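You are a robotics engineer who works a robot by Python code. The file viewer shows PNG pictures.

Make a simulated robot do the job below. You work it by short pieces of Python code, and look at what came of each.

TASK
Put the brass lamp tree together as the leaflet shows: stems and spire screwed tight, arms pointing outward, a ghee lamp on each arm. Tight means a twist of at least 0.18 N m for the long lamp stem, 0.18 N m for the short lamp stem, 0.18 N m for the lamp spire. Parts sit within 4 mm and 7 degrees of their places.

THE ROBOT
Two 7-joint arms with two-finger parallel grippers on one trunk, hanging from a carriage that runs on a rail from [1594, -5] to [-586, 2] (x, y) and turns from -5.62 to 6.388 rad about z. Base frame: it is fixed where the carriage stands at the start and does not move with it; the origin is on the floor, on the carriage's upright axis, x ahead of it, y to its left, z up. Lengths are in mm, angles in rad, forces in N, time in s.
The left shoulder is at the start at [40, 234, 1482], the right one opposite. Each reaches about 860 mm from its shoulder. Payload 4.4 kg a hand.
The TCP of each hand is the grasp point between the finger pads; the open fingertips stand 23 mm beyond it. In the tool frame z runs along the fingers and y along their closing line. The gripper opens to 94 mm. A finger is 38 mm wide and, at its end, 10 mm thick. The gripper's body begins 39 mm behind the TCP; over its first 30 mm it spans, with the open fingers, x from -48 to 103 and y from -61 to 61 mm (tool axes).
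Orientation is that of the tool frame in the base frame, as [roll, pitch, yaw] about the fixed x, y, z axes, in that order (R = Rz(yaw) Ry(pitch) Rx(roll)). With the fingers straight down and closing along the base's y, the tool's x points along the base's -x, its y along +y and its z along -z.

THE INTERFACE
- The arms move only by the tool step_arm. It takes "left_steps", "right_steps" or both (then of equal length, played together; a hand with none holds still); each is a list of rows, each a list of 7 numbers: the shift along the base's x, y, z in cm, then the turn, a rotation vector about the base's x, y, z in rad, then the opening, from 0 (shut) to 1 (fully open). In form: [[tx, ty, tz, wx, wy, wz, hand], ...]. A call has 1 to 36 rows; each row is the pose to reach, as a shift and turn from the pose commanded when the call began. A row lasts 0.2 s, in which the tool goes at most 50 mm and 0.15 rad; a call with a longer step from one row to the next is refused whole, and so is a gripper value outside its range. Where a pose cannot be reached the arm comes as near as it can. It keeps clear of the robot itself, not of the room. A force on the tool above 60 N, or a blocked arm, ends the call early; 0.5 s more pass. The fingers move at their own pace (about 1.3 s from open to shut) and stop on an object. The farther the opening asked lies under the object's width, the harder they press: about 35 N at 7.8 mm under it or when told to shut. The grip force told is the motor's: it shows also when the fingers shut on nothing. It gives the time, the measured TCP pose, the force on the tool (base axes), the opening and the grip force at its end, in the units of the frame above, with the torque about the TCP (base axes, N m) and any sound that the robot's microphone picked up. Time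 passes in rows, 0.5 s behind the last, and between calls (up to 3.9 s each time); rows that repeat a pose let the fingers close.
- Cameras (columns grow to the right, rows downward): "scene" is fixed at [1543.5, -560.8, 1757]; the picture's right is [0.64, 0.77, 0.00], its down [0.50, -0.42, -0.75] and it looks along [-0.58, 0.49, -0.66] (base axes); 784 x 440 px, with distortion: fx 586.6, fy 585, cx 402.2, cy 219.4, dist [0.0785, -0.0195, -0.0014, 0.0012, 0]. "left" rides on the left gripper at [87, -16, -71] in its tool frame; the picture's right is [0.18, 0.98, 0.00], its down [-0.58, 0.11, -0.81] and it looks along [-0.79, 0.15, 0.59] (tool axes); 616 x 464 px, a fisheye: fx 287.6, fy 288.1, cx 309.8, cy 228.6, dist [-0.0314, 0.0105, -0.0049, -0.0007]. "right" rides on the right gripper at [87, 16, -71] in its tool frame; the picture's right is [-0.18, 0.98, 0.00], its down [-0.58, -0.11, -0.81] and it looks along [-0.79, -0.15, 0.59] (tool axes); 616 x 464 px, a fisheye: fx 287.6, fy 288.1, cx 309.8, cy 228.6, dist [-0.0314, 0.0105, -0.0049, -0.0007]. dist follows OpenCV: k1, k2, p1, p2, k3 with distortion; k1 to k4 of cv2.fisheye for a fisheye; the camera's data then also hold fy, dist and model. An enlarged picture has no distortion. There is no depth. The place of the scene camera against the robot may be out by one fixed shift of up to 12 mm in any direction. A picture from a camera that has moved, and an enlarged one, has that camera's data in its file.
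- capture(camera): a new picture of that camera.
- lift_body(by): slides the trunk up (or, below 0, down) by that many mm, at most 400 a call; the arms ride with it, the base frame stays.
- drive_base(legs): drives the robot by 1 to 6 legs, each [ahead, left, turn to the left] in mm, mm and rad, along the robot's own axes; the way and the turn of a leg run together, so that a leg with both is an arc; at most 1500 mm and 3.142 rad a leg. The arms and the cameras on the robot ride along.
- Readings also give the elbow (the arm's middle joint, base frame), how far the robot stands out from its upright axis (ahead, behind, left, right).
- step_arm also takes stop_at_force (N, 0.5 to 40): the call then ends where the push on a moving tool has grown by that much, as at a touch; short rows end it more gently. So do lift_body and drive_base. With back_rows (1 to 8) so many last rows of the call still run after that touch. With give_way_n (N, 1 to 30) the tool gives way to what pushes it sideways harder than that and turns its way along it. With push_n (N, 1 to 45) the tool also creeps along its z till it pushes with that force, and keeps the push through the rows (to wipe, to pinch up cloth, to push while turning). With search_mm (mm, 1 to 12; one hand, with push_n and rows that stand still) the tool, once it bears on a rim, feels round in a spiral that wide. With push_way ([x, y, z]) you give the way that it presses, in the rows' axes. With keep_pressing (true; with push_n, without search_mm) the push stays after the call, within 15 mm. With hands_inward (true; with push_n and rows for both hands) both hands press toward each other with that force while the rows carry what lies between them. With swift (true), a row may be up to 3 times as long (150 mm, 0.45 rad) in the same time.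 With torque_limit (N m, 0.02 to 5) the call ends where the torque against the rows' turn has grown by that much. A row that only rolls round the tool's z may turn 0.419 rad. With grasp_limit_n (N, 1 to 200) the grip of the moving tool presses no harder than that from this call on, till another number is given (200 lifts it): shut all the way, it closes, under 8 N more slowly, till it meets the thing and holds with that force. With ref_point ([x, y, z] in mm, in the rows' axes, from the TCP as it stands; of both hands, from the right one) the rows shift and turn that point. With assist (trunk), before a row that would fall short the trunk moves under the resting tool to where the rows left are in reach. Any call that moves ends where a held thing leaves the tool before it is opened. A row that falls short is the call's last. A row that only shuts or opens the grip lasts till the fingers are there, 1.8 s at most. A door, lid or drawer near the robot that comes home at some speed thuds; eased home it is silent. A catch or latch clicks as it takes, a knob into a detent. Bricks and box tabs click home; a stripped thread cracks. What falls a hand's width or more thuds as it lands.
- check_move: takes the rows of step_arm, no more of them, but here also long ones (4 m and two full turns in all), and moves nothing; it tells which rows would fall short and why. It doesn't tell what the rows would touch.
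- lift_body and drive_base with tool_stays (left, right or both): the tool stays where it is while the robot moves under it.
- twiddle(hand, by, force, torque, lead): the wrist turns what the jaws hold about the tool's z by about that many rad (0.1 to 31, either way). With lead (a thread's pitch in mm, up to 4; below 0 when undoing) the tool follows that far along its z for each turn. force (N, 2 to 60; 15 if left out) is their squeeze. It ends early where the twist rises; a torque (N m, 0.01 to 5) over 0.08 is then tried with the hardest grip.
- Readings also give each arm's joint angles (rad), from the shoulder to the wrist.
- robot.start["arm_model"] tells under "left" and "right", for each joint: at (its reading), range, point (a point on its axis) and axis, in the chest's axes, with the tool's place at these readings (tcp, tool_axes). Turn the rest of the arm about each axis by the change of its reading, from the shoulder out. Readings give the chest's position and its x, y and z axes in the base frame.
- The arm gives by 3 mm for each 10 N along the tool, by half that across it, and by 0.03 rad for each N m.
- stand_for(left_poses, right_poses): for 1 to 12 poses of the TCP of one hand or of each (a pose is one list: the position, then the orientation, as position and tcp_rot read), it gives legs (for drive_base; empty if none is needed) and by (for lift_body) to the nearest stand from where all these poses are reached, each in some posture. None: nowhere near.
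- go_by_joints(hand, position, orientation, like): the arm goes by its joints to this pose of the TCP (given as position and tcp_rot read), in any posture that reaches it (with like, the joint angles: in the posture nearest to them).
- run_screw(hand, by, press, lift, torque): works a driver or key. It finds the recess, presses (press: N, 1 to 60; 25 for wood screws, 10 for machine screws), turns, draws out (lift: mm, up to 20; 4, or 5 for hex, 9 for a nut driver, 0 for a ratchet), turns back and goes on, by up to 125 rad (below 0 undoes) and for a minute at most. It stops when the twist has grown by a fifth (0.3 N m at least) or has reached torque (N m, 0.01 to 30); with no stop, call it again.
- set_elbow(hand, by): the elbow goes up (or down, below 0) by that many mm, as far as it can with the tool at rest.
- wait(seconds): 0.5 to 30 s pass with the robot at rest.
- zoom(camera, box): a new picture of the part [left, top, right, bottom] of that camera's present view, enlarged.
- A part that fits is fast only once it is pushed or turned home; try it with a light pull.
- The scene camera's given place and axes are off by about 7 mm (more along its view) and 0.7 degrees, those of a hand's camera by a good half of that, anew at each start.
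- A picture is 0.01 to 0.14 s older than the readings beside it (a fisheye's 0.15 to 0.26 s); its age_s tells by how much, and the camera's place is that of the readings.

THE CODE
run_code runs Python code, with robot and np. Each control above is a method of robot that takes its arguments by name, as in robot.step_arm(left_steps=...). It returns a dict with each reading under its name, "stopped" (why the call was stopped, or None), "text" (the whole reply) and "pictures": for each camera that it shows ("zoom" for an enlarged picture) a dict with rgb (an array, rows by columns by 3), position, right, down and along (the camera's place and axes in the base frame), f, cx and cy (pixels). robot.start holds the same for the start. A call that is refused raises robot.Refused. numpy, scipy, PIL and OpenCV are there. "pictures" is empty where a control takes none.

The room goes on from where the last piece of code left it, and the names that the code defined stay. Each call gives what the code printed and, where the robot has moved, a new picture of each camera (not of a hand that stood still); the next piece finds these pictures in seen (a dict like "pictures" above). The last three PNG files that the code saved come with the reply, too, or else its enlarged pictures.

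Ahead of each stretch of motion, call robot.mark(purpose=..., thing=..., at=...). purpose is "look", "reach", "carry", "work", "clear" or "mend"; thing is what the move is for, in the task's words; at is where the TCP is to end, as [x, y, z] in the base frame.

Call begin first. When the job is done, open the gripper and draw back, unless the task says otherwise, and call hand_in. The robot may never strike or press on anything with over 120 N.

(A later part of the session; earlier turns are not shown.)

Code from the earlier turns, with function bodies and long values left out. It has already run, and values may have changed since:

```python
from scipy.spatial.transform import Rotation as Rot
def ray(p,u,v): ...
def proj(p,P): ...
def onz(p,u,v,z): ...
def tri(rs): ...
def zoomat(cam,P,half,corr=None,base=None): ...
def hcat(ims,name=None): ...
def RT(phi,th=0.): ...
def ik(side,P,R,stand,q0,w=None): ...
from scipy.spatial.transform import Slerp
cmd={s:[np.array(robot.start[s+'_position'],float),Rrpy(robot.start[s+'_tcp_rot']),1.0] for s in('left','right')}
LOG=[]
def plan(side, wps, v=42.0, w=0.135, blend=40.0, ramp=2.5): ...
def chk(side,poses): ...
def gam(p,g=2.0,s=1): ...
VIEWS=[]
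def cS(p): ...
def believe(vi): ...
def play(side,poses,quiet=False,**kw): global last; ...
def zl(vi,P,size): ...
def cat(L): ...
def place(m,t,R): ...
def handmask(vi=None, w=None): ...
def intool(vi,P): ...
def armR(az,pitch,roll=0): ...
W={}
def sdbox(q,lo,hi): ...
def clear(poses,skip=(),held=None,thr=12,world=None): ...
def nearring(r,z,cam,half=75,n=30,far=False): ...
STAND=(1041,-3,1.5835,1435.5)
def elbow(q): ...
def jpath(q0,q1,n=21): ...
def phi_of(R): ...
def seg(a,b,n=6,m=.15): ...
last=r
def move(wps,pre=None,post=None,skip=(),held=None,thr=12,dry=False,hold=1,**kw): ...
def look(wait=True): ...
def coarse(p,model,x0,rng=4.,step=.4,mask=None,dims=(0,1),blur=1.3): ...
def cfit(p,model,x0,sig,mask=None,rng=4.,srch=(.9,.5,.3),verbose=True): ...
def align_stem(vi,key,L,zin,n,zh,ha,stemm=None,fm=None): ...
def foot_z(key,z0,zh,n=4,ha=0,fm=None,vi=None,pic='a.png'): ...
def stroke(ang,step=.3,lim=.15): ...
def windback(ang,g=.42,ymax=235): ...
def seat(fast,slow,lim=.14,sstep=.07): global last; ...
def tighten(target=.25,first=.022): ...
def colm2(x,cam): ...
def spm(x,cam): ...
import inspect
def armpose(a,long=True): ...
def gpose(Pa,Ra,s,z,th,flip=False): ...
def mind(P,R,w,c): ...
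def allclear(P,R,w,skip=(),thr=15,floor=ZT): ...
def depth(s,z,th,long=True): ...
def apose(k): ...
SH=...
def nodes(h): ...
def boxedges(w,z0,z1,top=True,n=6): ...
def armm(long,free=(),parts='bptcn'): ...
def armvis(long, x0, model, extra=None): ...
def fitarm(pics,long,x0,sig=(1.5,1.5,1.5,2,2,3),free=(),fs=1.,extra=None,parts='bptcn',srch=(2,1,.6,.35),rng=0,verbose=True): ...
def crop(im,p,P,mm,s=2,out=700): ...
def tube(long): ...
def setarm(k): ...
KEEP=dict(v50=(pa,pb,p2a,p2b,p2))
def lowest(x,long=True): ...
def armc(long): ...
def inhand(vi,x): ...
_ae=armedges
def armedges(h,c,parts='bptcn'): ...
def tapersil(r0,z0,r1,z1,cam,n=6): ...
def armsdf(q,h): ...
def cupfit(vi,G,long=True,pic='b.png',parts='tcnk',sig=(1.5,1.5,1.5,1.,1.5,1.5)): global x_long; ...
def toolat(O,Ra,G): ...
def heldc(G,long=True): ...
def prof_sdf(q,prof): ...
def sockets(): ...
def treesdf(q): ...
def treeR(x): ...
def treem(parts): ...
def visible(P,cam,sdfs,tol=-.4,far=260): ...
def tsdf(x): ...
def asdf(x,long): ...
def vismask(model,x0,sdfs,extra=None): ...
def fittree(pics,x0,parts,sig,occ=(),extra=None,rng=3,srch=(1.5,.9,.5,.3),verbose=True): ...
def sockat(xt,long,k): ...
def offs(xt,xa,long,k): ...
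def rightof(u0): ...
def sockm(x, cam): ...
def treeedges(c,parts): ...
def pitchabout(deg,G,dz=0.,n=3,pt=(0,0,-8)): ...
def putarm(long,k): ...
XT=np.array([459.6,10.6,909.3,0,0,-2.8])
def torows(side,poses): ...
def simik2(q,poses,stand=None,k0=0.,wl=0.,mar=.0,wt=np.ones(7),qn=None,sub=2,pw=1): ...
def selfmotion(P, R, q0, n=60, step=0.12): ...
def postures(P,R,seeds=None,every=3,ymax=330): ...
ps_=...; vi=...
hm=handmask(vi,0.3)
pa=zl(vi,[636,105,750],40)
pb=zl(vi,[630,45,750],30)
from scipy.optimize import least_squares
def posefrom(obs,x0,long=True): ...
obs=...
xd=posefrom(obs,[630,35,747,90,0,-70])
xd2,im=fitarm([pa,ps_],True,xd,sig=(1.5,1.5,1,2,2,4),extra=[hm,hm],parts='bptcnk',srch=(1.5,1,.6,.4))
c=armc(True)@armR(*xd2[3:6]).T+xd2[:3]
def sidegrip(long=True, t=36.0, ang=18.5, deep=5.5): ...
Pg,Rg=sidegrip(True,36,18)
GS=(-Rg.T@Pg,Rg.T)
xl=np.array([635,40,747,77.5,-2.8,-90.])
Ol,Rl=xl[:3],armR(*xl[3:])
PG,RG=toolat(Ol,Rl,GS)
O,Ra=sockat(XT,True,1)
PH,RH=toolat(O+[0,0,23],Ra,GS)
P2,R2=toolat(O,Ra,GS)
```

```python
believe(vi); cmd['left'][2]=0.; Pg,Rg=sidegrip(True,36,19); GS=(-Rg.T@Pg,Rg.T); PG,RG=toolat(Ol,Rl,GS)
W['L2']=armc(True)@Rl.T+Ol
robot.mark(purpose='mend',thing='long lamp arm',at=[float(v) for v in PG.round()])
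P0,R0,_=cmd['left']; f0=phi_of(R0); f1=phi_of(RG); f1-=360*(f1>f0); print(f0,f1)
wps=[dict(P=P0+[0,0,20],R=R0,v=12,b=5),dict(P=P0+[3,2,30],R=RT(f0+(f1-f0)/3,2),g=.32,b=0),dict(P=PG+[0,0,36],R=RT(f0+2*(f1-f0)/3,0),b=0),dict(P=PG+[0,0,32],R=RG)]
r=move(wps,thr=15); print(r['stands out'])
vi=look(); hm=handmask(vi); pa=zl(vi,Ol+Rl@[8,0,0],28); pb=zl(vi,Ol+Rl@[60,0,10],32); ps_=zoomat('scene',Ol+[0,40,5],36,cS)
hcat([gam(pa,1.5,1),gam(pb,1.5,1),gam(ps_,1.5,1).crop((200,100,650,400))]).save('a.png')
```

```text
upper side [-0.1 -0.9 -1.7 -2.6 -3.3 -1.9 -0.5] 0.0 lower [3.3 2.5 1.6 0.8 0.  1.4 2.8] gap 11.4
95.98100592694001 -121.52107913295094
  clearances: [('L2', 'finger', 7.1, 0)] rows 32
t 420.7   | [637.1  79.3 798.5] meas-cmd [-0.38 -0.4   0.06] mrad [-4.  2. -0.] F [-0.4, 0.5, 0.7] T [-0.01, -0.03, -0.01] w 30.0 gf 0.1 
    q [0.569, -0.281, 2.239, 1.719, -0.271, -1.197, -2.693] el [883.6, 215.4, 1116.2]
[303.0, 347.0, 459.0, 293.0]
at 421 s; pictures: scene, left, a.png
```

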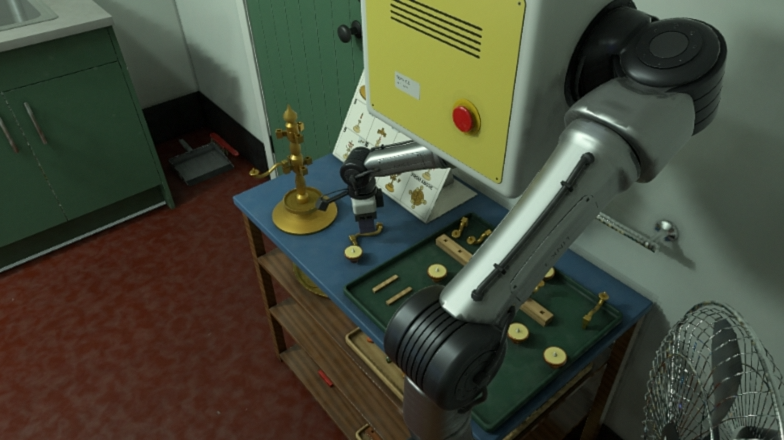

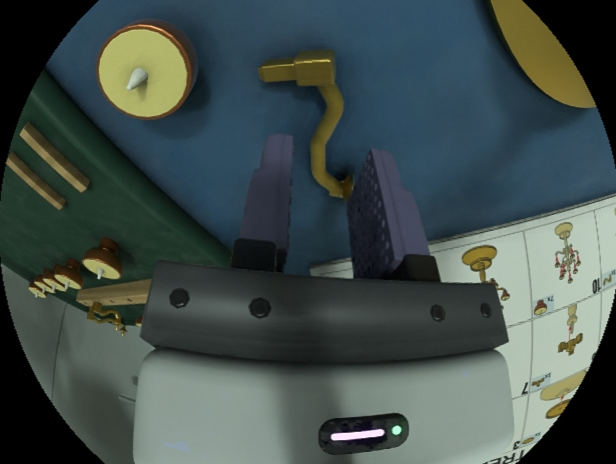

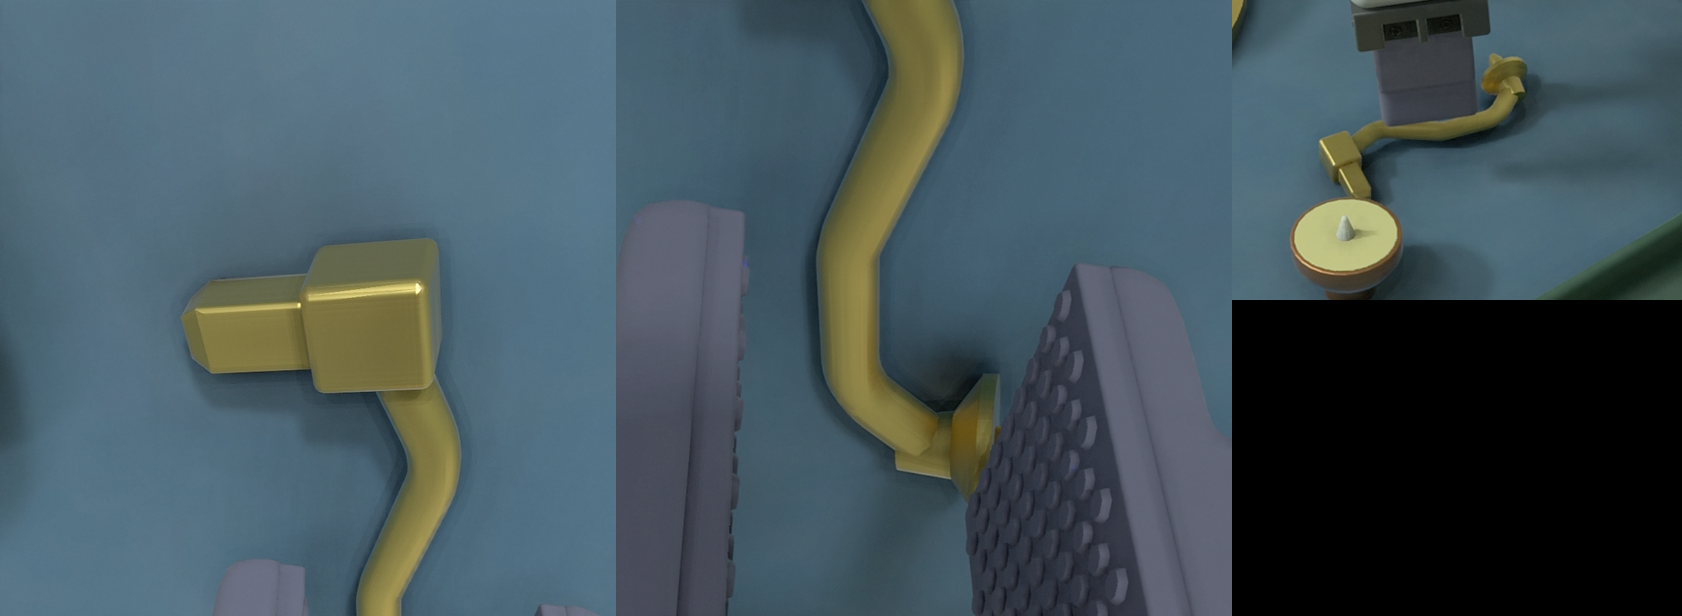

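```python
for L_ in(True,False): SH[L_].update(Ls=15.,Lp=17.,ht=2.7)
def armedges(h,c,parts='bptcn'):
    L=[]; base=''.join(ch for ch in parts if ch in 'btcn')
    if base: L.append(_ae(h,c,base))
    cc=c-[h['S'],0,0]; o=np.array([h['S'],0,0]); Zc=h['Zc']
    if 'p' in parts:
        w=h['hp']-.05; t=h['ht']; cs=[(-1,-1),(1,-1),(1,1),(-1,1)]
        for i in range(4):
            a,b=np.array(cs[i]),np.array(cs[(i+1)%4]); L+=[seg((*(a*w),-h['Ls']),(*(a*w),0),8,.1),seg((*(a*t),-h['Lp']),(*(b*t),-h['Lp']),4),seg((*(a*w),-h['Ls']),(*(a*t),-h['Lp']),2,.3)]
    if 'k' in parts:
        L.append(place(cat([tapersil(h['rp'],Zc+h['Hq'],h['rq'],Zc+h['Hp'],cc),nearring(h['rq'],Zc+h['Hp'],cc,60,8,far=True),tapersil(h['rk'],h['zk']+.5,h['rk'],h['zk']+5,cc),nearring(h['rk'],h['zk'],cc,65,10)]),o,np.eye(3)))
    return cat(L)
_as=armsdf
def armsdf(q,h):
    hh=dict(h); hh['Lp']=h['Ls']; return np.minimum(_as(q,hh),sdbox(q,[-h['ht'],-h['ht'],-h['Lp']],[h['ht'],h['ht'],0]))
x0=[635,40,747,77.5,-2.8,-90.]
x2,i2=fitarm([pa,pb],True,x0,sig=(2,2,1.5,2,2,3),rng=4,extra=[hm]*2,parts='bptcnk')
fr=('Ls','Lp','ht','Hb','hb','hp'); x2b,i2=fitarm([pa,pb],True,x2,sig=(2,2,1.5,2,2,3),free=fr,fs=.4,extra=[hm]*2,parts='bptcnk',srch=(.8,.5,.3)); print(dict(zip(fr,x2b[6:].round(2))))
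for x in(x2,x2b): c=armc(True)@armR(*x[3:6]).T+x[:3]; q=armc(True); print('lowest block',c[q[:,0]<7,2].min().round(2),'cup',c[q[:,0]>70,2].min().round(2))
hcat([i.resize((800,800)) for i in i2]).save('a.png')
believe(vi); Ol,Rl=x2[:3],armR(*x2[3:6]); PG,RG=toolat(Ol,Rl,GS); print(PG,allclear(PG,RG,30,skip=('L2',)))
PH,RH=toolat(O+[0,0,23],Ra,GS); sl=Slerp([0,1],Rot.from_matrix([RG,RH]))
wc=[dict(P=PG+[0,0,50],R=RG,v=20,b=20),dict(P=[600,105,900],R=sl(.55).as_matrix(),v=28,b=50),dict(P=PH+[42,6,6],R=RH,v=28,b=20),dict(P=PH,v=12)]
ps=plan('left',[dict(P=PG,R=RG,b=0)]+wc); print(chk('left',ps)); clear(ps,('L2',),heldc(GS),25)
for wt in(1,3):
    qs=simik2(last['left_joint angles'],ps,wt=np.array([1,1,1,1,1,1,wt])); print(np.c_[qs,np.array([elbow(q) for q in qs])][::3])
```

```text
fit [634.1   42.   746.94  76.49  -0.13 -80.93] +- [0.04 0.09 0.2  0.04 0.11 0.23] n 221 inl 0.67
fit [634.11  41.98 747.08  76.51   0.08 -80.57  14.81  17.46   2.65  15.29   6.11   4.03] +- [0.05 0.16 0.34 0.05 0.16 0.21 0.25 0.13 0.1  0.05 0.05 0.03] n 221 inl 0.74
{'Ls': np.float64(14.81), 'Lp': np.float64(17.46), 'ht': np.float64(2.65), 'Hb': np.float64(15.29), 'hb': np.float64(6.11), 'hp': np.float64(4.03)}
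lowest block 740.25 cup 739.73
lowest block 740.29 cup 739.71
[640.24  81.82 765.28] ('tip -2.4 cam 83.1 wall 435', [])
left hand would fall short: row 8, 9, 10, 11, 12, 13, 14, 15, 16, 17, 18, 19, 20, 21 (row 8: the arm would meet the robot's body; short by 12.0 mm and 0.105 rad; another posture of the arm reaches the last pose; with assist the robot looks for a place from which the rows are in reach)
  clearances: [('floor', 'finger', 2.8, 2), ('floor', 'held', 4.6, 2), ('hub4', 'held', 4.7, 20), ('hub4', 'finger', 11.5, 20), ('ss', 'held', 11.6, 20), ('lamp1', 'held', 20.3, 0), ('ls', 'held', 22.3, 20)] rows 21
[[   0.56   -0.29    2.24    1.7    -0.25   -1.16   -2.7   887.71  214.44 1116.12]
 [   0.56   -0.35    2.23    1.71   -0.14   -1.01   -2.73  909.92  209.71 1119.95]
 [   0.61   -0.4     2.25    1.88    0.02   -0.95   -2.8   927.73  223.45 1134.6 ]
 [   0.64   -0.4     2.27    1.95    0.49   -0.68   -3.    927.91  231.08 1139.61]
 [   0.24   -0.4     1.74    1.99    0.89   -0.2    -3.    923.1   114.86 1087.66]
 [  -0.33   -0.4     0.97    1.74    1.05    0.54   -2.82  929.98  -62.52 1094.1 ]
 [  -0.34   -0.36    0.96    1.67    1.04    0.6    -2.76  914.65  -67.24 1090.28]]
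[[   0.56   -0.29    2.24    1.7    -0.25   -1.16   -2.69  888.07  213.99 1115.96]
 [   0.55   -0.36    2.22    1.71   -0.13   -1.01   -2.71  912.58  206.14 1118.87]
 [   0.59   -0.4     2.22    1.88    0.02   -0.95   -2.76  927.19  216.8  1130.3 ]
 [   0.62   -0.4     2.23    1.96    0.47   -0.67   -3.    927.37  224.98 1135.42]
 [   0.24   -0.4     1.74    1.99    0.87   -0.2    -3.    923.1   115.19 1087.73]
 [  -0.37   -0.4     0.92    1.74    1.12    0.58   -2.86  931.05  -73.29 1097.72]
 [  -0.38   -0.33    0.9     1.67    1.12    0.65   -2.8   905.29  -81.21 1091.85]]
at 421 s; pictures: scene, a.png
```

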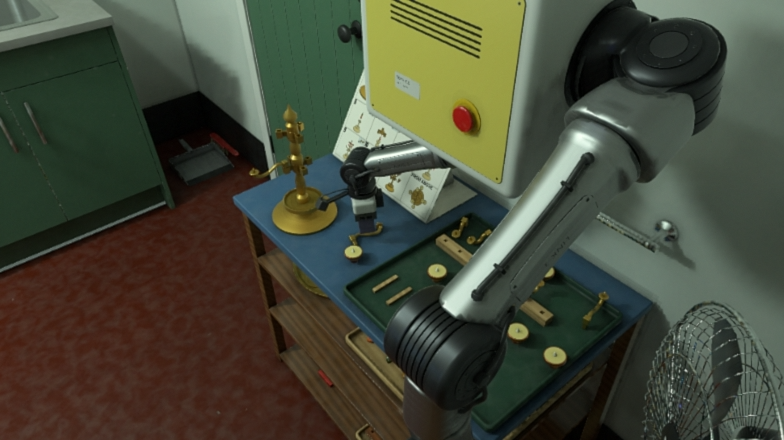

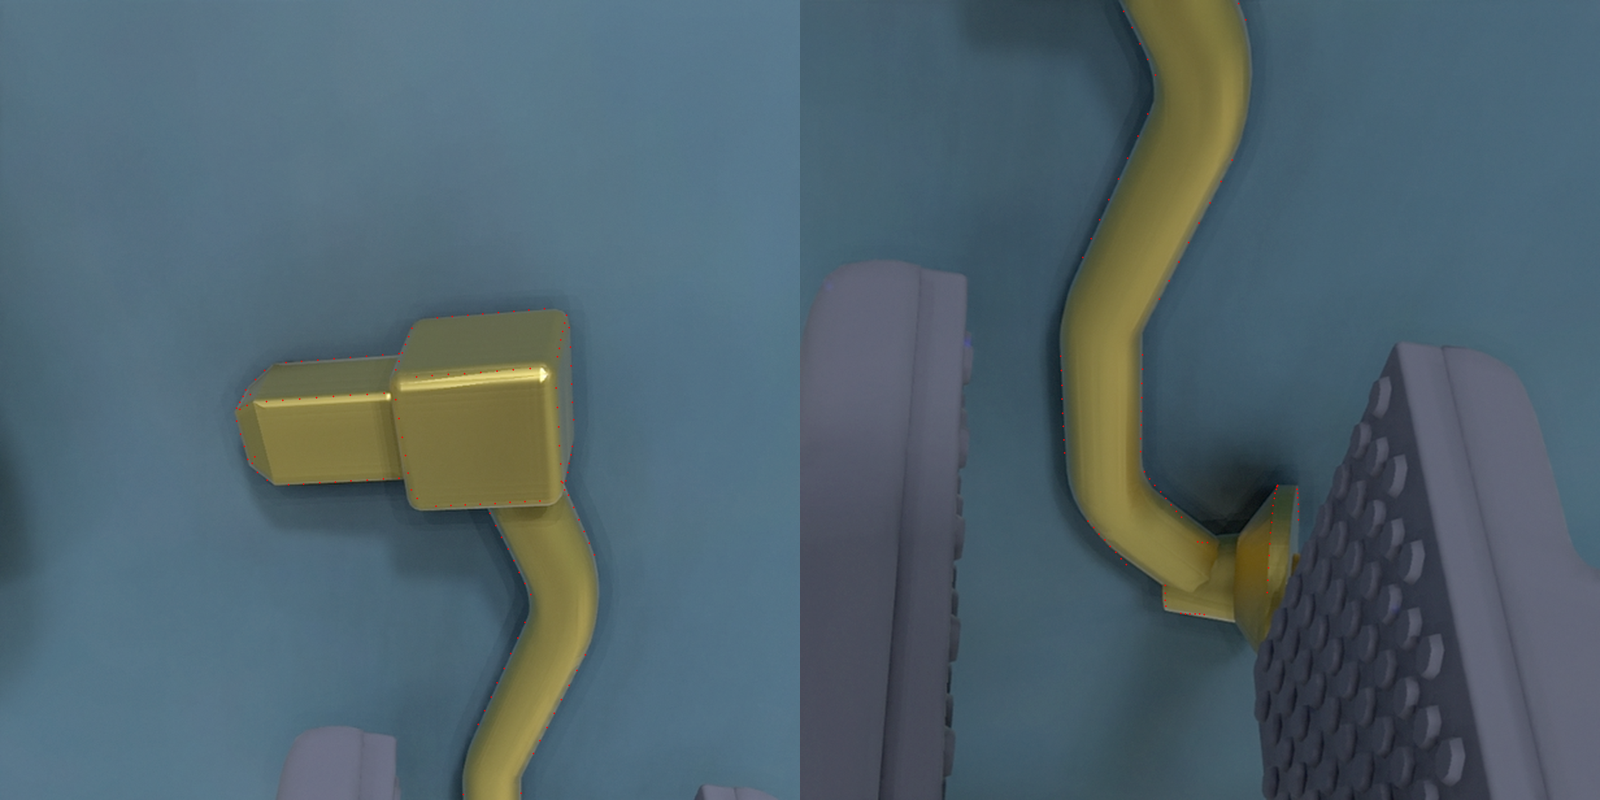

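```python
for L_ in(True,False): SH[L_].update(Ls=14.9,Lp=17.4,ht=2.65,Hb=15.2,hb=6.3)
x2=x2b[:6]; Ol,Rl=x2[:3],armR(*x2[3:6]); Pg,Rg=sidegrip(True,36,19,4.0); GS=(-Rg.T@Pg,Rg.T); PG,RG=toolat(Ol,Rl,GS); print(PG,allclear(PG,RG,20,skip=('L2',),floor=740.))
W['L2']=armc(True)@Rl.T+Ol; print(mind(PG,RG,20,W['L2']))
PH,RH=toolat(O+[0,0,23],Ra,GS); qn=np.array(last['left_joint angles'])
for lift in(70,110):
  qa=ik('left',PG+[0,0,lift],RG,STAND,qn)[0]
  for like in ([-.6,0,.5,1.64,-1.6,-1.,.25],[-.4,-.25,.85,1.64,-1.9,-.7,.3],[.55,-.28,2.25,1.64,-1.3,.75,-1.05],[-.6,0,.5,1.64,1.6,1.,-2.89]):
    qb,e,el=ik('left',PH+[50,8,10],RH,STAND,like); jp=jpath(qa,qb); Pp=np.array([p for p,_,_ in jp]); print(lift,qb.round(2),round(e,2),el.round()); print('   ',Pp[::3].round().tolist()); clear([(p,R,.12) for p,R,_ in jp],('L2',),heldc(GS),40)
```

```text
upper side [-0.1 -0.9 -1.7 -2.6 -3.3 -1.9 -0.5] 0.0 lower [3.3 2.5 1.6 0.8 0.  1.4 2.8] gap 11.4
[640.6   81.79 766.77] ('tip -0.0 cam 85.2 wall 435', [])
{'finger': 4.2, 'body': 47.9, 'box': 54.3, 'flange': 100.6, 'cam': 82.8, 'wrist': 109.5}
70 [-0.62 -0.11  0.44  1.73 -1.65 -1.06  0.18] 0.0 [ 838. -160. 1116.]
    [[641.0, 82.0, 837.0], [569.0, 43.0, 859.0], [508.0, 20.0, 892.0], [465.0, 16.0, 928.0], [443.0, 31.0, 956.0], [450.0, 57.0, 969.0], [488.0, 81.0, 962.0]]
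  clearances: [('hub3', 'body', -7.3, 10), ('ss', 'finger', -7.0, 8), ('hub3', 'finger', -6.6, 14), ('hub4', 'finger', -6.2, 6), ('ls', 'finger', -4.9, 8), ('ss', 'body', -0.6, 9), ('arm13', 'finger', -0.4, 9), ('hub4', 'held', 0.2, 8), ('ss', 'held', 0.3, 15), ('arm13', 'held', 0.6, 8), ('ls', 'held', 0.7, 8), ('hub3', 'held', 1.1, 15), ('spire', 'body', 10.6, 11), ('spire', 'finger', 17.5, 11), ('spire', 'held', 18.5, 14), ('hub3', 'cam', 18.7, 9), ('hub3', 'flange', 18.9, 7), ('hub4', 'body', 24.3, 5), ('spire', 'cam', 31.3, 10), ('ls', 'body', 31.9, 6), ('hub3', 'wrist', 33.1, 7), ('spire', 'flange', 33.3, 8), ('hub3', 'box', 36.3, 11), ('hub4', 'box', 36.8, 8), ('ss', 'flange', 39.0, 7)] rows 21
70 [-0.45 -0.36  0.78  1.73 -1.97 -0.73  0.28] 0.0 [ 919.  -99. 1103.]
    [[641.0, 82.0, 837.0], [595.0, 34.0, 850.0], [550.0, -0.0, 876.0], [511.0, -13.0, 908.0], [486.0, -3.0, 938.0], [480.0, 26.0, 957.0], [501.0, 64.0, 958.0]]
  clearances: [('ss', 'finger', -5.0, 14), ('hub3', 'body', -4.5, 11), ('hub4', 'finger', -4.3, 9), ('ls', 'held', 0.2, 9), ('hub4', 'held', 0.3, 11), ('ss', 'held', 0.3, 12), ('arm13', 'finger', 0.3, 11), ('ls', 'finger', 1.6, 14), ('hub3', 'finger', 2.5, 14), ('arm13', 'held', 3.9, 12), ('hub3', 'held', 11.4, 17), ('ss', 'body', 12.0, 11), ('spire', 'body', 15.1, 12), ('spire', 'finger', 20.3, 15), ('hub4', 'body', 23.4, 7), ('spire', 'held', 29.7, 16), ('hub4', 'box', 33.7, 9), ('hub3', 'flange', 36.8, 9), ('ls', 'body', 39.4, 9)] rows 21
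70 [ 0.62 -0.38  2.32  1.73 -1.25  0.8  -1.08] 0.0 [ 922.  225. 1133.]
    [[641.0, 82.0, 837.0], [623.0, 41.0, 838.0], [602.0, 10.0, 853.0], [579.0, -5.0, 876.0], [557.0, -1.0, 902.0], [539.0, 21.0, 925.0], [531.0, 59.0, 942.0]]
  clearances: [('hub4', 'held', 13.6, 13), ('hub4', 'finger', 17.5, 14), ('hub3', 'held', 33.0, 19), ('hub3', 'finger', 33.6, 17), ('ss', 'held', 33.7, 14), ('ls', 'held', 34.6, 13), ('ss', 'finger', 38.7, 15)] rows 21
70 [-0.63 -0.1   0.43  1.73  1.5   1.08 -2.96] 0.0 [ 834. -162. 1116.]
    [[641.0, 82.0, 837.0], [502.0, 79.0, 889.0], [419.0, 102.0, 962.0], [390.0, 136.0, 1021.0], [401.0, 161.0, 1046.0], [436.0, 162.0, 1032.0], [488.0, 131.0, 987.0]]
  clearances: [('spire', 'cam', -21.4, 7), ('hub3', 'cam', -15.1, 4), ('ss', 'cam', -8.7, 5), ('hub4', 'held', 0.5, 4), ('hub4', 'finger', 8.6, 4), ('ls', 'held', 9.9, 4), ('hub3', 'body', 10.6, 7), ('ss', 'held', 15.5, 4), ('hub4', 'body', 21.7, 4), ('ss', 'body', 21.8, 5), ('hub3', 'finger', 25.0, 6), ('hub3', 'flange', 30.5, 5), ('ss', 'finger', 32.0, 4), ('hub3', 'wrist', 32.7, 6), ('ls', 'body', 34.4, 5), ('ls', 'finger', 34.6, 4), ('spire', 'body', 35.1, 7), ('hub3', 'held', 36.9, 19), ('spire', 'flange', 38.4, 6)] rows 21
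110 [-0.62 -0.11  0.44  1.73 -1.65 -1.06  0.18] 0.0 [ 838. -160. 1116.]
    [[641.0, 82.0, 877.0], [569.0, 44.0, 895.0], [508.0, 22.0, 924.0], [463.0, 19.0, 956.0], [441.0, 35.0, 979.0], [448.0, 62.0, 985.0], [487.0, 84.0, 969.0]]
  clearances: [('ss', 'finger', -7.0, 10), ('hub3', 'finger', -7.0, 12), ('hub4', 'finger', -3.1, 6), ('hub3', 'body', -2.7, 8), ('hub4', 'held', 0.2, 7), ('hub3', 'held', 0.2, 15), ('ss', 'held', 0.2, 15), ('spire', 'body', 1.0, 8), ('spire', 'held', 1.8, 14), ('ls', 'finger', 2.3, 9), ('ls', 'held', 3.1, 8), ('spire', 'finger', 3.7, 10), ('ss', 'body', 6.3, 7), ('arm13', 'finger', 12.6, 7), ('arm13', 'held', 14.7, 7), ('hub3', 'box', 28.5, 10), ('hub3', 'flange', 32.1, 6), ('spire', 'flange', 32.9, 8), ('hub3', 'cam', 33.6, 7), ('spire', 'cam', 35.5, 10)] rows 21
110 [-0.45 -0.36  0.78  1.73 -1.97 -0.73  0.28] 0.0 [ 919.  -99. 1103.]
    [[641.0, 82.0, 877.0], [594.0, 35.0, 885.0], [549.0, 1.0, 907.0], [510.0, -12.0, 936.0], [483.0, -1.0, 961.0], [477.0, 28.0, 973.0], [499.0, 66.0, 965.0]]
  clearances: [('hub3', 'body', -7.0, 9), ('hub3', 'finger', -7.0, 12), ('ss', 'finger', -5.9, 13), ('ss', 'held', 0.1, 16), ('hub4', 'held', 0.3, 9), ('ls', 'held', 0.3, 10), ('hub3', 'held', 0.3, 16), ('hub4', 'finger', 3.1, 8), ('spire', 'finger', 4.8, 15), ('arm13', 'finger', 9.4, 10), ('arm13', 'held', 11.0, 11), ('spire', 'body', 11.1, 11), ('ss', 'body', 14.1, 10), ('spire', 'held', 16.3, 15), ('ls', 'finger', 16.4, 13), ('hub4', 'body', 35.3, 13), ('hub3', 'box', 36.0, 11), ('hub3', 'flange', 39.2, 8)] rows 21
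110 [ 0.62 -0.38  2.32  1.73 -1.25  0.8  -1.08] 0.0 [ 922.  225. 1133.]
    [[641.0, 82.0, 877.0], [624.0, 39.0, 872.0], [604.0, 7.0, 880.0], [581.0, -9.0, 898.0], [558.0, -5.0, 918.0], [539.0, 18.0, 935.0], [530.0, 57.0, 946.0]]
  clearances: [('hub4', 'held', 10.4, 13), ('hub4', 'finger', 20.0, 15), ('hub3', 'finger', 27.4, 17), ('hub3', 'held', 30.7, 19), ('ss', 'held', 30.7, 14), ('ls', 'held', 37.7, 13), ('ss', 'finger', 38.5, 15)] rows 21
110 [-0.63 -0.1   0.43  1.73  1.5   1.08 -2.96] 0.0 [ 834. -162. 1116.]
    [[641.0, 82.0, 877.0], [500.0, 79.0, 926.0], [415.0, 106.0, 998.0], [387.0, 143.0, 1055.0], [399.0, 170.0, 1073.0], [434.0, 171.0, 1049.0], [487.0, 137.0, 993.0]]
  clearances: [('spire', 'cam', -21.4, 6), ('hub3', 'cam', 0.4, 3), ('hub3', 'body', 4.0, 6), ('hub4', 'held', 6.1, 3), ('ss', 'held', 13.0, 3), ('ss', 'cam', 14.2, 4), ('hub4', 'finger', 17.0, 3), ('hub3', 'finger', 17.9, 5), ('ss', 'body', 19.7, 5), ('ls', 'held', 23.3, 3), ('hub3', 'held', 23.8, 5), ('spire', 'body', 25.1, 6), ('ss', 'finger', 34.8, 4), ('hub3', 'flange', 36.8, 5), ('spire', 'flange', 38.0, 6), ('ls', 'finger', 39.3, 3)] rows 21
at 421 s; pictures: none, as the robot has not moved
```

```python
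for like in ([-.5,-.15,.7,1.7,.28,-1.2,-1.33],[-.3,-.35,1.05,1.7,.15,-1.25,-1.7]):
    qb,e,el=ik('left',PG+[0,0,40],RG,STAND,like); jp=jpath(qn,qb); Pp=np.array([p for p,_,_ in jp]); print(qb.round(2),round(e,2),el.round()); print('   ',Pp[::3].round().tolist()); clear(jp,(),None,40)
for d0,d1 in (([0,35,70],[50,15,10]),([0,45,70],[30,20,10]),([0,45,60],[15,15,10])):
    qa=ik('left',PG+d0,RG,STAND,qn)[0]; qb,e,el=ik('left',PH+d1,RH,STAND,[.62,-.26,2.35,1.64,-1.35,.85,-1.03]); jp=jpath(qa,qb); Pp=np.array([p for p,_,_ in jp]); print(qa.round(2),qb.round(2),round(e,2),el.round()); print('   ',Pp[::3].round().tolist()); clear([(p,R,.12) for p,R,_ in jp],('L2',),heldc(GS),35)
    print(chk('left',plan('left',[dict(P=PG,R=RG,b=0),dict(P=PG+[0,0,30]),dict(P=PG+d0)])))
```

```text
[-0.54 -0.23  0.68  1.78  0.08 -1.09 -1.29] 0.0 [ 876. -133. 1106.]
    [[637.0, 78.0, 799.0], [566.0, 58.0, 821.0], [518.0, 57.0, 843.0], [496.0, 69.0, 856.0], [501.0, 86.0, 856.0], [533.0, 98.0, 843.0], [590.0, 95.0, 822.0]]
  clearances: [('ss', 'cam', 3.0, 11), ('hub4', 'cam', 4.5, 14), ('hub3', 'wrist', 9.3, 8), ('hub3', 'cam', 10.5, 10), ('hub4', 'body', 11.0, 7), ('arm13', 'cam', 11.3, 10), ('hub4', 'finger', 16.2, 8), ('ls', 'cam', 19.2, 12), ('L2', 'finger', 22.7, 0), ('base', 'finger', 24.0, 4), ('hub3', 'flange', 26.0, 8), ('spire', 'wrist', 28.4, 8), ('ss', 'wrist', 30.4, 8), ('ls', 'finger', 31.0, 7), ('ls', 'body', 32.4, 7), ('ss', 'body', 34.4, 8), ('floor', 'finger', 34.7, 0), ('lamp1', 'finger', 35.2, 0), ('ss', 'flange', 36.3, 8), ('hub4', 'flange', 36.8, 5), ('spire', 'cam', 37.1, 10)] rows 21
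[-0.38 -0.38  0.93  1.78  0.03 -1.1  -1.57] 0.0 [ 924.  -78. 1097.]
    [[637.0, 78.0, 799.0], [588.0, 60.0, 814.0], [555.0, 56.0, 827.0], [539.0, 61.0, 835.0], [543.0, 71.0, 835.0], [565.0, 80.0, 828.0], [605.0, 84.0, 816.0]]
  clearances: [('hub4', 'cam', 17.0, 11), ('L2', 'finger', 22.7, 0), ('base', 'finger', 26.3, 7), ('hub3', 'wrist', 29.3, 8), ('hub4', 'body', 32.5, 9), ('floor', 'finger', 34.7, 0), ('lamp1', 'finger', 35.2, 0), ('ss', 'cam', 36.5, 11), ('arm13', 'cam', 38.0, 10)] rows 21
[ 0.7  -0.38  2.25  1.87 -0.22 -1.06 -2.73] [ 0.68 -0.34  2.4   1.73 -1.31  0.86 -1.07] 0.0 [ 908.  244. 1141.]
    [[641.0, 117.0, 837.0], [621.0, 71.0, 839.0], [600.0, 36.0, 854.0], [577.0, 18.0, 878.0], [555.0, 18.0, 904.0], [538.0, 36.0, 927.0], [530.0, 69.0, 942.0]]
  clearances: [('hub4', 'held', 20.8, 18), ('hub4', 'finger', 23.4, 13), ('hub3', 'held', 34.3, 18)] rows 21
every row is in reach
[ 0.72 -0.38  2.25  1.87 -0.24 -1.04 -2.72] [ 0.67 -0.3   2.37  1.71 -1.34  0.84 -1.07] 0.0 [ 894.  245. 1137.]
    [[641.0, 127.0, 837.0], [618.0, 81.0, 839.0], [593.0, 46.0, 854.0], [567.0, 27.0, 877.0], [543.0, 27.0, 903.0], [523.0, 44.0, 926.0], [513.0, 75.0, 942.0]]
  clearances: [('hub4', 'held', 9.1, 17), ('hub4', 'finger', 12.9, 15), ('ss', 'held', 23.3, 18), ('ss', 'finger', 30.8, 16), ('hub3', 'held', 34.0, 18)] rows 21
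every row is in reach
[ 0.69 -0.38  2.24  1.83 -0.24 -1.02 -2.7 ] [ 0.65 -0.27  2.35  1.69 -1.36  0.82 -1.05] 0.0 [ 883.  241. 1131.]
    [[641.0, 127.0, 827.0], [615.0, 81.0, 831.0], [588.0, 46.0, 847.0], [559.0, 26.0, 872.0], [533.0, 25.0, 900.0], [512.0, 41.0, 924.0], [499.0, 71.0, 942.0]]
  clearances: [('hub4', 'held', 1.3, 16), ('hub4', 'finger', 2.5, 15), ('ss', 'held', 9.4, 18), ('ss', 'finger', 18.2, 16), ('ls', 'held', 22.2, 18), ('ls', 'finger', 28.0, 15), ('arm13', 'held', 32.8, 16), ('hub3', 'held', 33.2, 18)] rows 21
every row is in reach
at 421 s; pictures: scene
```

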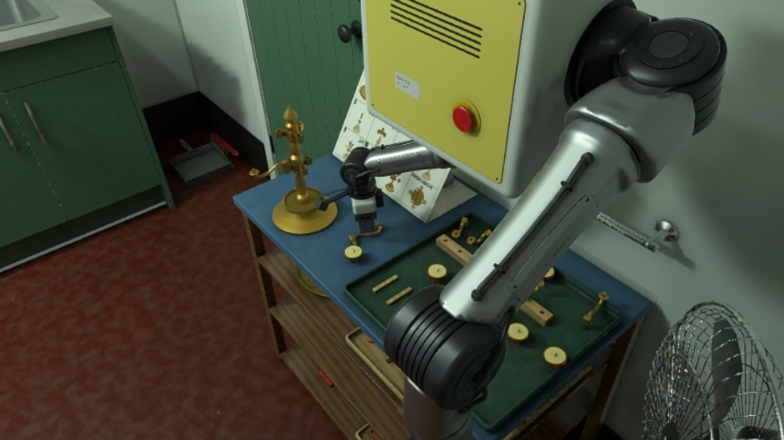

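```python
def carrywps(d0,d1,like,n=8,bend=0.):
    qa=ik('left',PG+d0,RG,STAND,qn)[0]; qb,e,el=ik('left',PH+d1,RH,STAND,like); jp=jpath(qa,qb,n+1)
    A,B=PG+d0,PH+d1; w=[dict(P=PG+[0,0,30],R=RG,v=16,b=12),dict(P=A,R=RG,v=25,b=0)]
    for i,(p,R,_) in enumerate(jp[1:]):
        t=(i+1)/n; w.append(dict(P=(A+(B-A)*t)*(1-bend)+p*bend,R=R if i<n-1 else RH,v=25,b=0))
    return w
for d0,d1,bend in (([0,35,70],[55,15,10],1.),([0,35,70],[55,15,10],.5),([0,20,60],[55,15,10],.6),([-15,0,60],[55,15,10],.4),([0,35,70],[55,15,10],0)):
    w=carrywps(np.array(d0),np.array(d1),[.62,-.26,2.35,1.64,-1.35,.85,-1.03],bend=bend)
    ps=plan('left',[dict(P=PG,R=RG,b=0,g=.12)]+w+[dict(P=PH,v=20),dict(P=PH-[0,0,23])]); print(d0,bend,len(ps),chk('left',ps)); clear(ps[:-5],('L2',),heldc(GS),30)
    qs=simik2(last['left_joint angles'],ps); print(qs[-1],elbow(qs[-1]),abs(np.diff(qs,axis=0)).max().round(2))
```

```text
[0, 35, 70] 1.0 27 left hand would fall short: row 16, 17, 18, 19, 20, 21, 22, 23, 24, 25, 26, 27 (row 16: the arm would meet the robot's body; short by 15.0 mm and 0.122 rad; another posture of the arm reaches the last pose; with assist the robot looks for a place from which the rows are in reach)
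  clearances: [('floor', 'held', 1.0, 2), ('floor', 'finger', 1.9, 2), ('lamp1', 'held', 20.3, 0), ('hub4', 'held', 25.9, 20), ('hub4', 'finger', 27.1, 16)] rows 22
[ 0.17 -0.4   1.7   1.54 -0.42  0.46 -1.64] [ 923.25   90.83 1082.98] 0.14
[0, 35, 70] 0.5 27 left hand would fall short: row 16, 21 (row 16: the arm would meet the robot's body; short by 4.0 mm and 0.035 rad; another posture of the arm reaches the last pose; with assist the robot looks for a place from which the rows are in reach)
  clearances: [('floor', 'held', 1.0, 2), ('floor', 'finger', 1.9, 2), ('lamp1', 'held', 20.3, 0)] rows 22
[ 0.29 -0.38  1.88  1.54 -0.74  0.53 -1.41] [ 915.52  128.6  1088.65] 0.16
[0, 20, 60] 0.6 26 left hand would fall short: row 15 (row 15: the arm would meet the robot's body; short by 6.0 mm and 0.052 rad; another posture of the arm reaches the last pose; with assist the robot looks for a place from which the rows are in reach)
  clearances: [('floor', 'held', 1.6, 2), ('floor', 'finger', 2.5, 2), ('lamp1', 'held', 20.3, 0)] rows 21
[ 0.23 -0.39  1.8   1.54 -0.59  0.49 -1.51] [ 920.34  110.75 1085.81] 0.15
[-15, 0, 60] 0.4 26 left hand would fall short: row 16, 19 (row 16: the arm would meet the robot's body; short by 13.0 mm and 0.122 rad; another posture of the arm reaches the last pose; with assist the robot looks for a place from which the rows are in reach)
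  clearances: [('floor', 'held', 1.7, 2), ('floor', 'finger', 2.7, 2), ('lamp1', 'held', 20.3, 0)] rows 21
[ 0.27 -0.38  1.85  1.54 -0.69  0.52 -1.44] [ 917.4   122.29 1087.59] 0.17
[0, 35, 70] 0 27 left hand would fall short: row 17, 20 (row 17: the arm would meet the robot's body; short by 4.0 mm and 0.035 rad; another posture of the arm reaches the last pose; with assist the robot looks for a place from which the rows are in reach)
  clearances: [('floor', 'held', 1.0, 2), ('floor', 'finger', 1.9, 2), ('lamp1', 'held', 20.3, 0)] rows 22
[ 0.41 -0.33  2.07  1.54 -1.    0.64 -1.25] [ 899.86  165.87 1096.33] 0.19
at 421 s; pictures: scene
```

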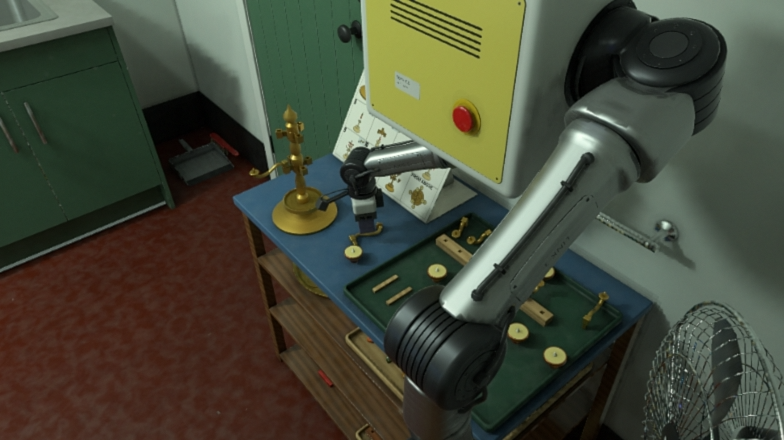

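```python
ST0=STAND; print(STAND)
for dx in(60,75):
    STAND=(ST0[0]+dx,*ST0[1:])
    q1=simik2(last['left_joint angles'],[(PG+[0,0,60]+np.array([dx*(1-t),0,0]),RG,0) for t in np.linspace(0,1,8)])[-1]; print(dx,q1,elbow(q1))
    S=selfmotion(PG+[0,0,60],RG,q1,40); print('min q2 on the swing',S[:,1].min())
    qa=q1; qb,e,el=ik('left',PH+[55,15,10],RH,STAND,[.62,-.26,2.35,1.64,-1.35,.85,-1.03]); jp=jpath(qa,qb,17)
    for nm,path_ in (('flip',[((PG+[0,0,60])*(1-t)+(PH+[55,15,10])*t,R,0) for t,(p,R,_) in zip(np.linspace(0,1,17),jp)]),('direct',[((PG+[0,0,60])*(1-t)+(PH+[55,15,10])*t,sl(t).as_matrix(),0) for t in np.linspace(0,1,17)])):
        qs=simik2(q1,path_+[(PH+[25,7,5],RH,0),(PH,RH,0)]); print(nm,qs[-1],elbow(qs[-1]),'q2min',qs[:,1].min().round(2),'q7min',qs[:,6].min().round(2),abs(np.diff(qs,axis=0)).max().round(2))
STAND=ST0
s=robot.capture(camera='scene')['pictures']['scene']; print(last['stands out'])
```

```text
(1041, -3, 1.5835, 1435.5)
60 [ 0.58 -0.24  2.19  1.77 -0.22 -1.14 -2.73] [ 929.    221.51 1115.97]
min q2 on the swing -0.39177249576637
flip [ 0.26 -0.27  1.81  1.55 -0.81  0.41 -1.33] [ 936.2   121.04 1076.72] q2min -0.4 q7min -2.73 0.18
direct [-0.24 -0.22  1.1   1.55  0.99  0.48 -2.71] [ 919.94  -41.28 1071.31] q2min -0.4 q7min -3.0 0.2
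75 [ 0.57 -0.21  2.18  1.74 -0.24 -1.15 -2.72] [ 930.8   220.7  1113.19]
min q2 on the swing -0.3535626676430366
flip [ 0.27 -0.23  1.84  1.52 -0.87  0.42 -1.29] [ 935.91  126.33 1075.39] q2min -0.37 q7min -2.72 0.18
direct [-0.23 -0.18  1.12  1.52  1.    0.46 -2.71] [ 922.28  -38.19 1069.04] q2min -0.4 q7min -3.0 0.2
[303.0, 347.0, 459.0, 293.0]
at 421 s; pictures: none, as the robot has not moved
```

```python
def carry2(d0,d1,like,n=8,low=0.,dy=0.):
    qa=ik('left',PG+d0,RG,STAND,qn)[0]; qb,e,el=ik('left',PH+d1,RH,STAND,like); jp=jpath(qa,qb,n+1)
    A,B=PG+d0-162*RG[:,2],PH+d1-162*RH[:,2]; w=[dict(P=PG+[0,0,22],R=RG,v=16,b=10),dict(P=PG+d0,R=RG,v=25,b=0)]
    for i,(p,R,_) in enumerate(jp[1:]):
        t=(i+1)/n; w.append(dict(P=A+(B-A)*t+162*R[:,2]+np.sin(np.pi*t)*np.array([0,dy,-low]),R=R if i<n-1 else RH,v=25,b=0))
    return w
for d0,d1,low,dy,like in (([0,10,45],[20,15,14],0,40,[.62,-.26,2.35,1.64,-1.35,.85,-1.03]),([0,10,45],[20,15,14],15,60,[.62,-.26,2.35,1.64,-1.35,.85,-1.03]),([0,10,45],[20,15,14],15,60,[.75,-.1,2.55,1.64,-1.55,1.05,-1.0]),([0,10,45],[30,25,14],20,80,[.75,-.1,2.55,1.64,-1.55,1.05,-1.0])):
    w=carry2(np.array(d0),np.array(d1),like,low=low,dy=dy)
    ps=plan('left',[dict(P=PG,R=RG,b=0,g=.12)]+w+[dict(P=PH,v=14),dict(P=PH-[0,0,23])]); print(d0,d1,low,dy,len(ps),chk('left',ps)); clear(ps[:-4],('L2',),heldc(GS),30)
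    qs=simik2(last['left_joint angles'],ps); print('   ',qs[-1],elbow(qs[-1]),'q2min',qs[:,1].min().round(2),abs(np.diff(qs,axis=0)).max().round(2),'ymax',max(elbow(q)[1] for q in qs).round())
```

```text
[0, 10, 45] [20, 15, 14] 0 40 25 left hand would fall short: row 16 (row 16: the arm would meet the robot's body; short by 18.0 mm and 0.14 rad; another posture of the arm reaches the last pose; with assist the robot looks for a place from which the rows are in reach)
  clearances: [('floor', 'held', 0.8, 2), ('floor', 'finger', 1.7, 2), ('hub4', 'held', 6.6, 17), ('hub4', 'finger', 16.8, 16), ('ss', 'held', 18.6, 18), ('lamp1', 'held', 20.3, 0)] rows 21
    [ 0.14 -0.4   1.66  1.54 -0.33  0.45 -1.71] [ 923.23   81.81 1081.64] q2min -0.4 0.14 ymax 278.0
[0, 10, 45] [20, 15, 14] 15 60 25 left hand would fall short: row 16 (row 16: the arm would meet the robot's body; short by 8.0 mm and 0.052 rad; another posture of the arm reaches the last pose; with assist the robot looks for a place from which the rows are in reach)
  clearances: [('floor', 'held', 0.8, 2), ('floor', 'finger', 1.7, 2), ('hub4', 'held', 11.5, 16), ('lamp1', 'held', 20.3, 0), ('ss', 'held', 22.7, 18), ('hub4', 'finger', 26.2, 17)] rows 21
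    [ 0.18 -0.4   1.71  1.54 -0.44  0.46 -1.62] [ 923.26   93.39 1083.41] q2min -0.4 0.16 ymax 287.0
[0, 10, 45] [20, 15, 14] 15 60 26 left hand would fall short: row 18, 21 (row 18: the arm would meet the robot's body; short by 15.0 mm and 0.122 rad; another posture of the arm reaches the last pose; with assist the robot looks for a place from which the rows are in reach)
  clearances: [('floor', 'held', 0.5, 2), ('floor', 'finger', 1.4, 2), ('hub4', 'held', 12.2, 18), ('lamp1', 'held', 20.3, 0), ('ss', 'held', 22.1, 19), ('hub4', 'finger', 23.8, 16)] rows 22
    [ 0.23 -0.39  1.79  1.54 -0.58  0.49 -1.52] [ 920.74  108.97 1085.56] q2min -0.4 0.17 ymax 296.0
[0, 10, 45] [30, 25, 14] 20 80 26 left hand would fall short: row 17 (row 17: the arm would meet the robot's body; short by 6.0 mm and 0.035 rad; another posture of the arm reaches the last pose; with assist the robot looks for a place from which the rows are in reach)
  clearances: [('floor', 'held', 1.8, 2), ('floor', 'finger', 2.7, 2), ('lamp1', 'held', 20.3, 0), ('hub4', 'held', 23.6, 21)] rows 22
    [ 0.29 -0.38  1.88  1.54 -0.74  0.53 -1.41] [ 915.46  128.76 1088.68] q2min -0.4 0.18 ymax 309.0
at 421 s; pictures: scene
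```

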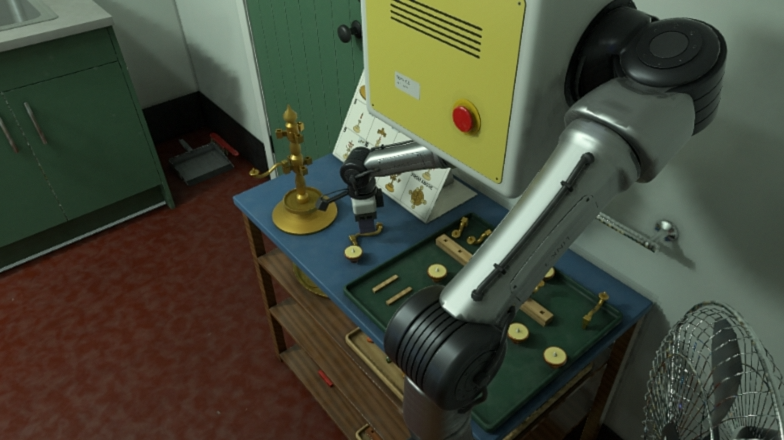

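```python
Pg,Rg=sidegrip(True,36,19,3.6); GS=(-Rg.T@Pg,Rg.T); PG,RG=toolat(Ol,Rl,GS); print(PG,allclear(PG,RG,20,floor=740.))
r=move([dict(P=PG-13*RG[:,2],R=RG,v=12,b=5,g=.23),dict(P=PG,v=4,g=.215)],stop_at_force=5,thr=8)
vi=look(); hm=handmask(vi); pa=zl(vi,Ol+Rl@[6,0,0],24); pb=zl(vi,Ol+Rl@[40,0,6],24)
x2,i2=fitarm([pa,pb],True,x2,sig=(1.5,1.5,1.,1,1,1.5),rng=2,extra=[hm]*2,parts='bptcnk',srch=(1,.6,.35))
V=VIEWS[vi]; G0=(intool(vi,x2[:3]),V['R'].T@armR(*x2[3:6])); print(G0[0]-GS[0],np.degrees(Rot.from_matrix(G0[1]@GS[1].T).as_rotvec()),last['left_force'])
hcat([i.resize((700,700)) for i in i2]).save('a.png')
```

```text
upper side [-0.1 -0.9 -1.7 -2.6 -3.3 -1.9 -0.5] 0.0 lower [3.3 2.5 1.6 0.8 0.  1.4 2.8] gap 11.4
[640.67  81.78 767.17] ('tip 0.4 cam 85.6 wall 435', [('L2', 'finger', 4.2)])
  clearances: [('floor', 'finger', 0.0, 6), ('L2', 'finger', 4.3, 6)] rows 7
t 423.7 STOP: stopped in row 7 (left hand): the force on the tool changed by as much as was asked; the commanded pose now lies on the row's line, as far along as the tool got | [639.2  82.3 766.5] meas-cmd [-1.52  0.48 -0.11] mrad [0. 0. 0.] F [-0.8, -0.7, 0.7] T [-0.01, 0.0, -0.02] w 20.2 gf 0.1 
    q [0.581, -0.291, 2.316, 1.621, -0.129, -0.93, -2.826] el [890.4, 217.6, 1116.2]
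fit [632.94  41.79 747.69  76.4    0.41 -80.58] +- [0.02 0.06 0.09 0.04 0.08 0.15] n 207 inl 0.73
[-0.09 -0.34 -0.42] [0.2  0.27 0.04] [-0.1, -0.1, 0.2]
at 424 s; pictures: scene, left, a.png
```

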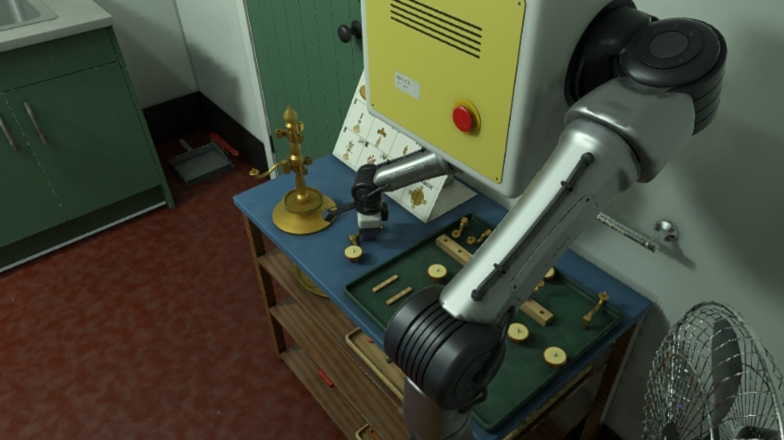

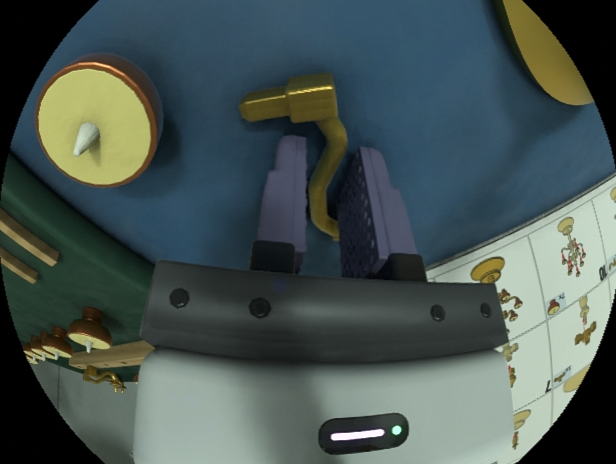

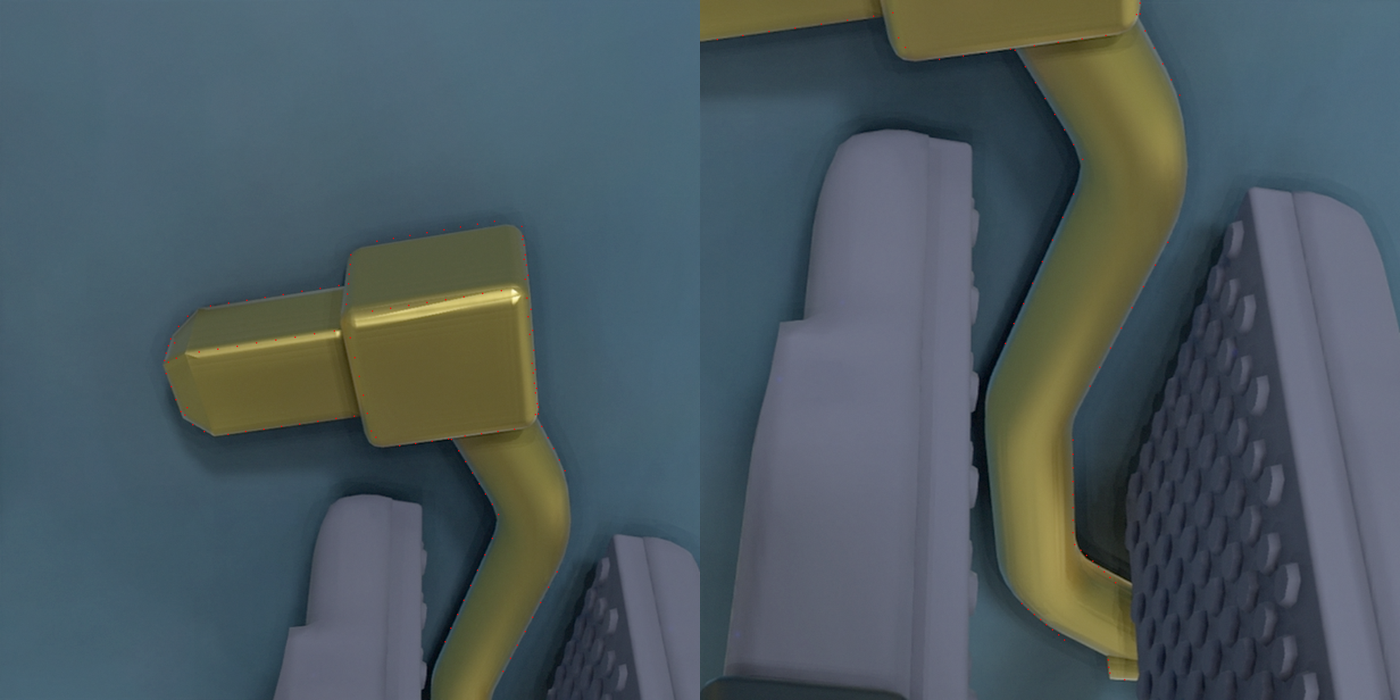

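```python
P,R,g=cmd['left']; r=play('left',[(P,R,0.)])
def sidefit(vi,G,long=True,pic='a.png',sig=(1.,1.,1.,1.5,1.5,2.)):
    V=VIEWS[vi]; O_=V['P']+V['R']@G[0]; Ra_=V['R']@G[1]; e=Rot.from_matrix(Ra_).as_euler('ZYX',degrees=True)
    p=zl(vi,O_+Ra_@[6,0,0],24); x,im=fitarm([p],long,[*O_,*e],sig=sig,rng=0,extra=[handmask(vi)],parts='bpt',srch=(1.5,1,.6,.35,.25))
    if pic: im[0].resize((900,900)).save(pic)
    G2=(intool(vi,x[:3]),V['R'].T@armR(*x[3:6])); print('  shift in hand',(G2[0]-G[0]).round(2),'turn',np.degrees(Rot.from_matrix(G2[1]@G[1].T).as_rotvec()).round(2)); return G2,x
if 9<r['left_gripper_width']<13:
    W.pop('L2',None); P,R,g=cmd['left']
    r=move([dict(P=P+[0,0,14],R=R,v=7,b=5),dict(P=P+[0,6,42],v=14)],held=heldc(G0),thr=8)
    vi=look(); G1,x=sidefit(vi,G0)
```

```text
t 424.9   | [639.1  82.3 766.5] meas-cmd [-1.62  0.48 -0.11] mrad [-2.  1.  0.] F [0.6, 0.5, 0.6] T [-0.06, 0.03, 0.01] w 10.2 gf 34.7 
    q [0.581, -0.291, 2.316, 1.621, -0.129, -0.929, -2.826] el [890.4, 217.6, 1116.2]
    {'left_mean force': [-0.1, 0.33, 0.1], 'right_mean force': [-0.28, -0.11, -0.06]}
  clearances: [('floor', 'held', 3.9, 0), ('floor', 'finger', 6.2, 0)] rows 5
t 426.3   | [640.7  87.1 809.5] meas-cmd [-0.02 -0.72  0.89] mrad [-0. -0. -0.] F [-0.3, -0.1, -1.3] T [0.01, -0.03, 0.01] w 10.1 gf 35.0 
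    q [0.66, -0.318, 2.337, 1.789, -0.157, -1.025, -2.843] el [900.6, 240.6, 1131.9]
fit [632.98  47.59 789.45  74.46  -1.35 -77.42] +- [0.02 0.07 0.15 0.12 0.23 0.28] n 122 inl 0.6
  shift in hand [0.32 1.08 0.19] turn [-3.62 -0.97  1.6 ]
at 427 s; pictures: scene, left, a.png
```

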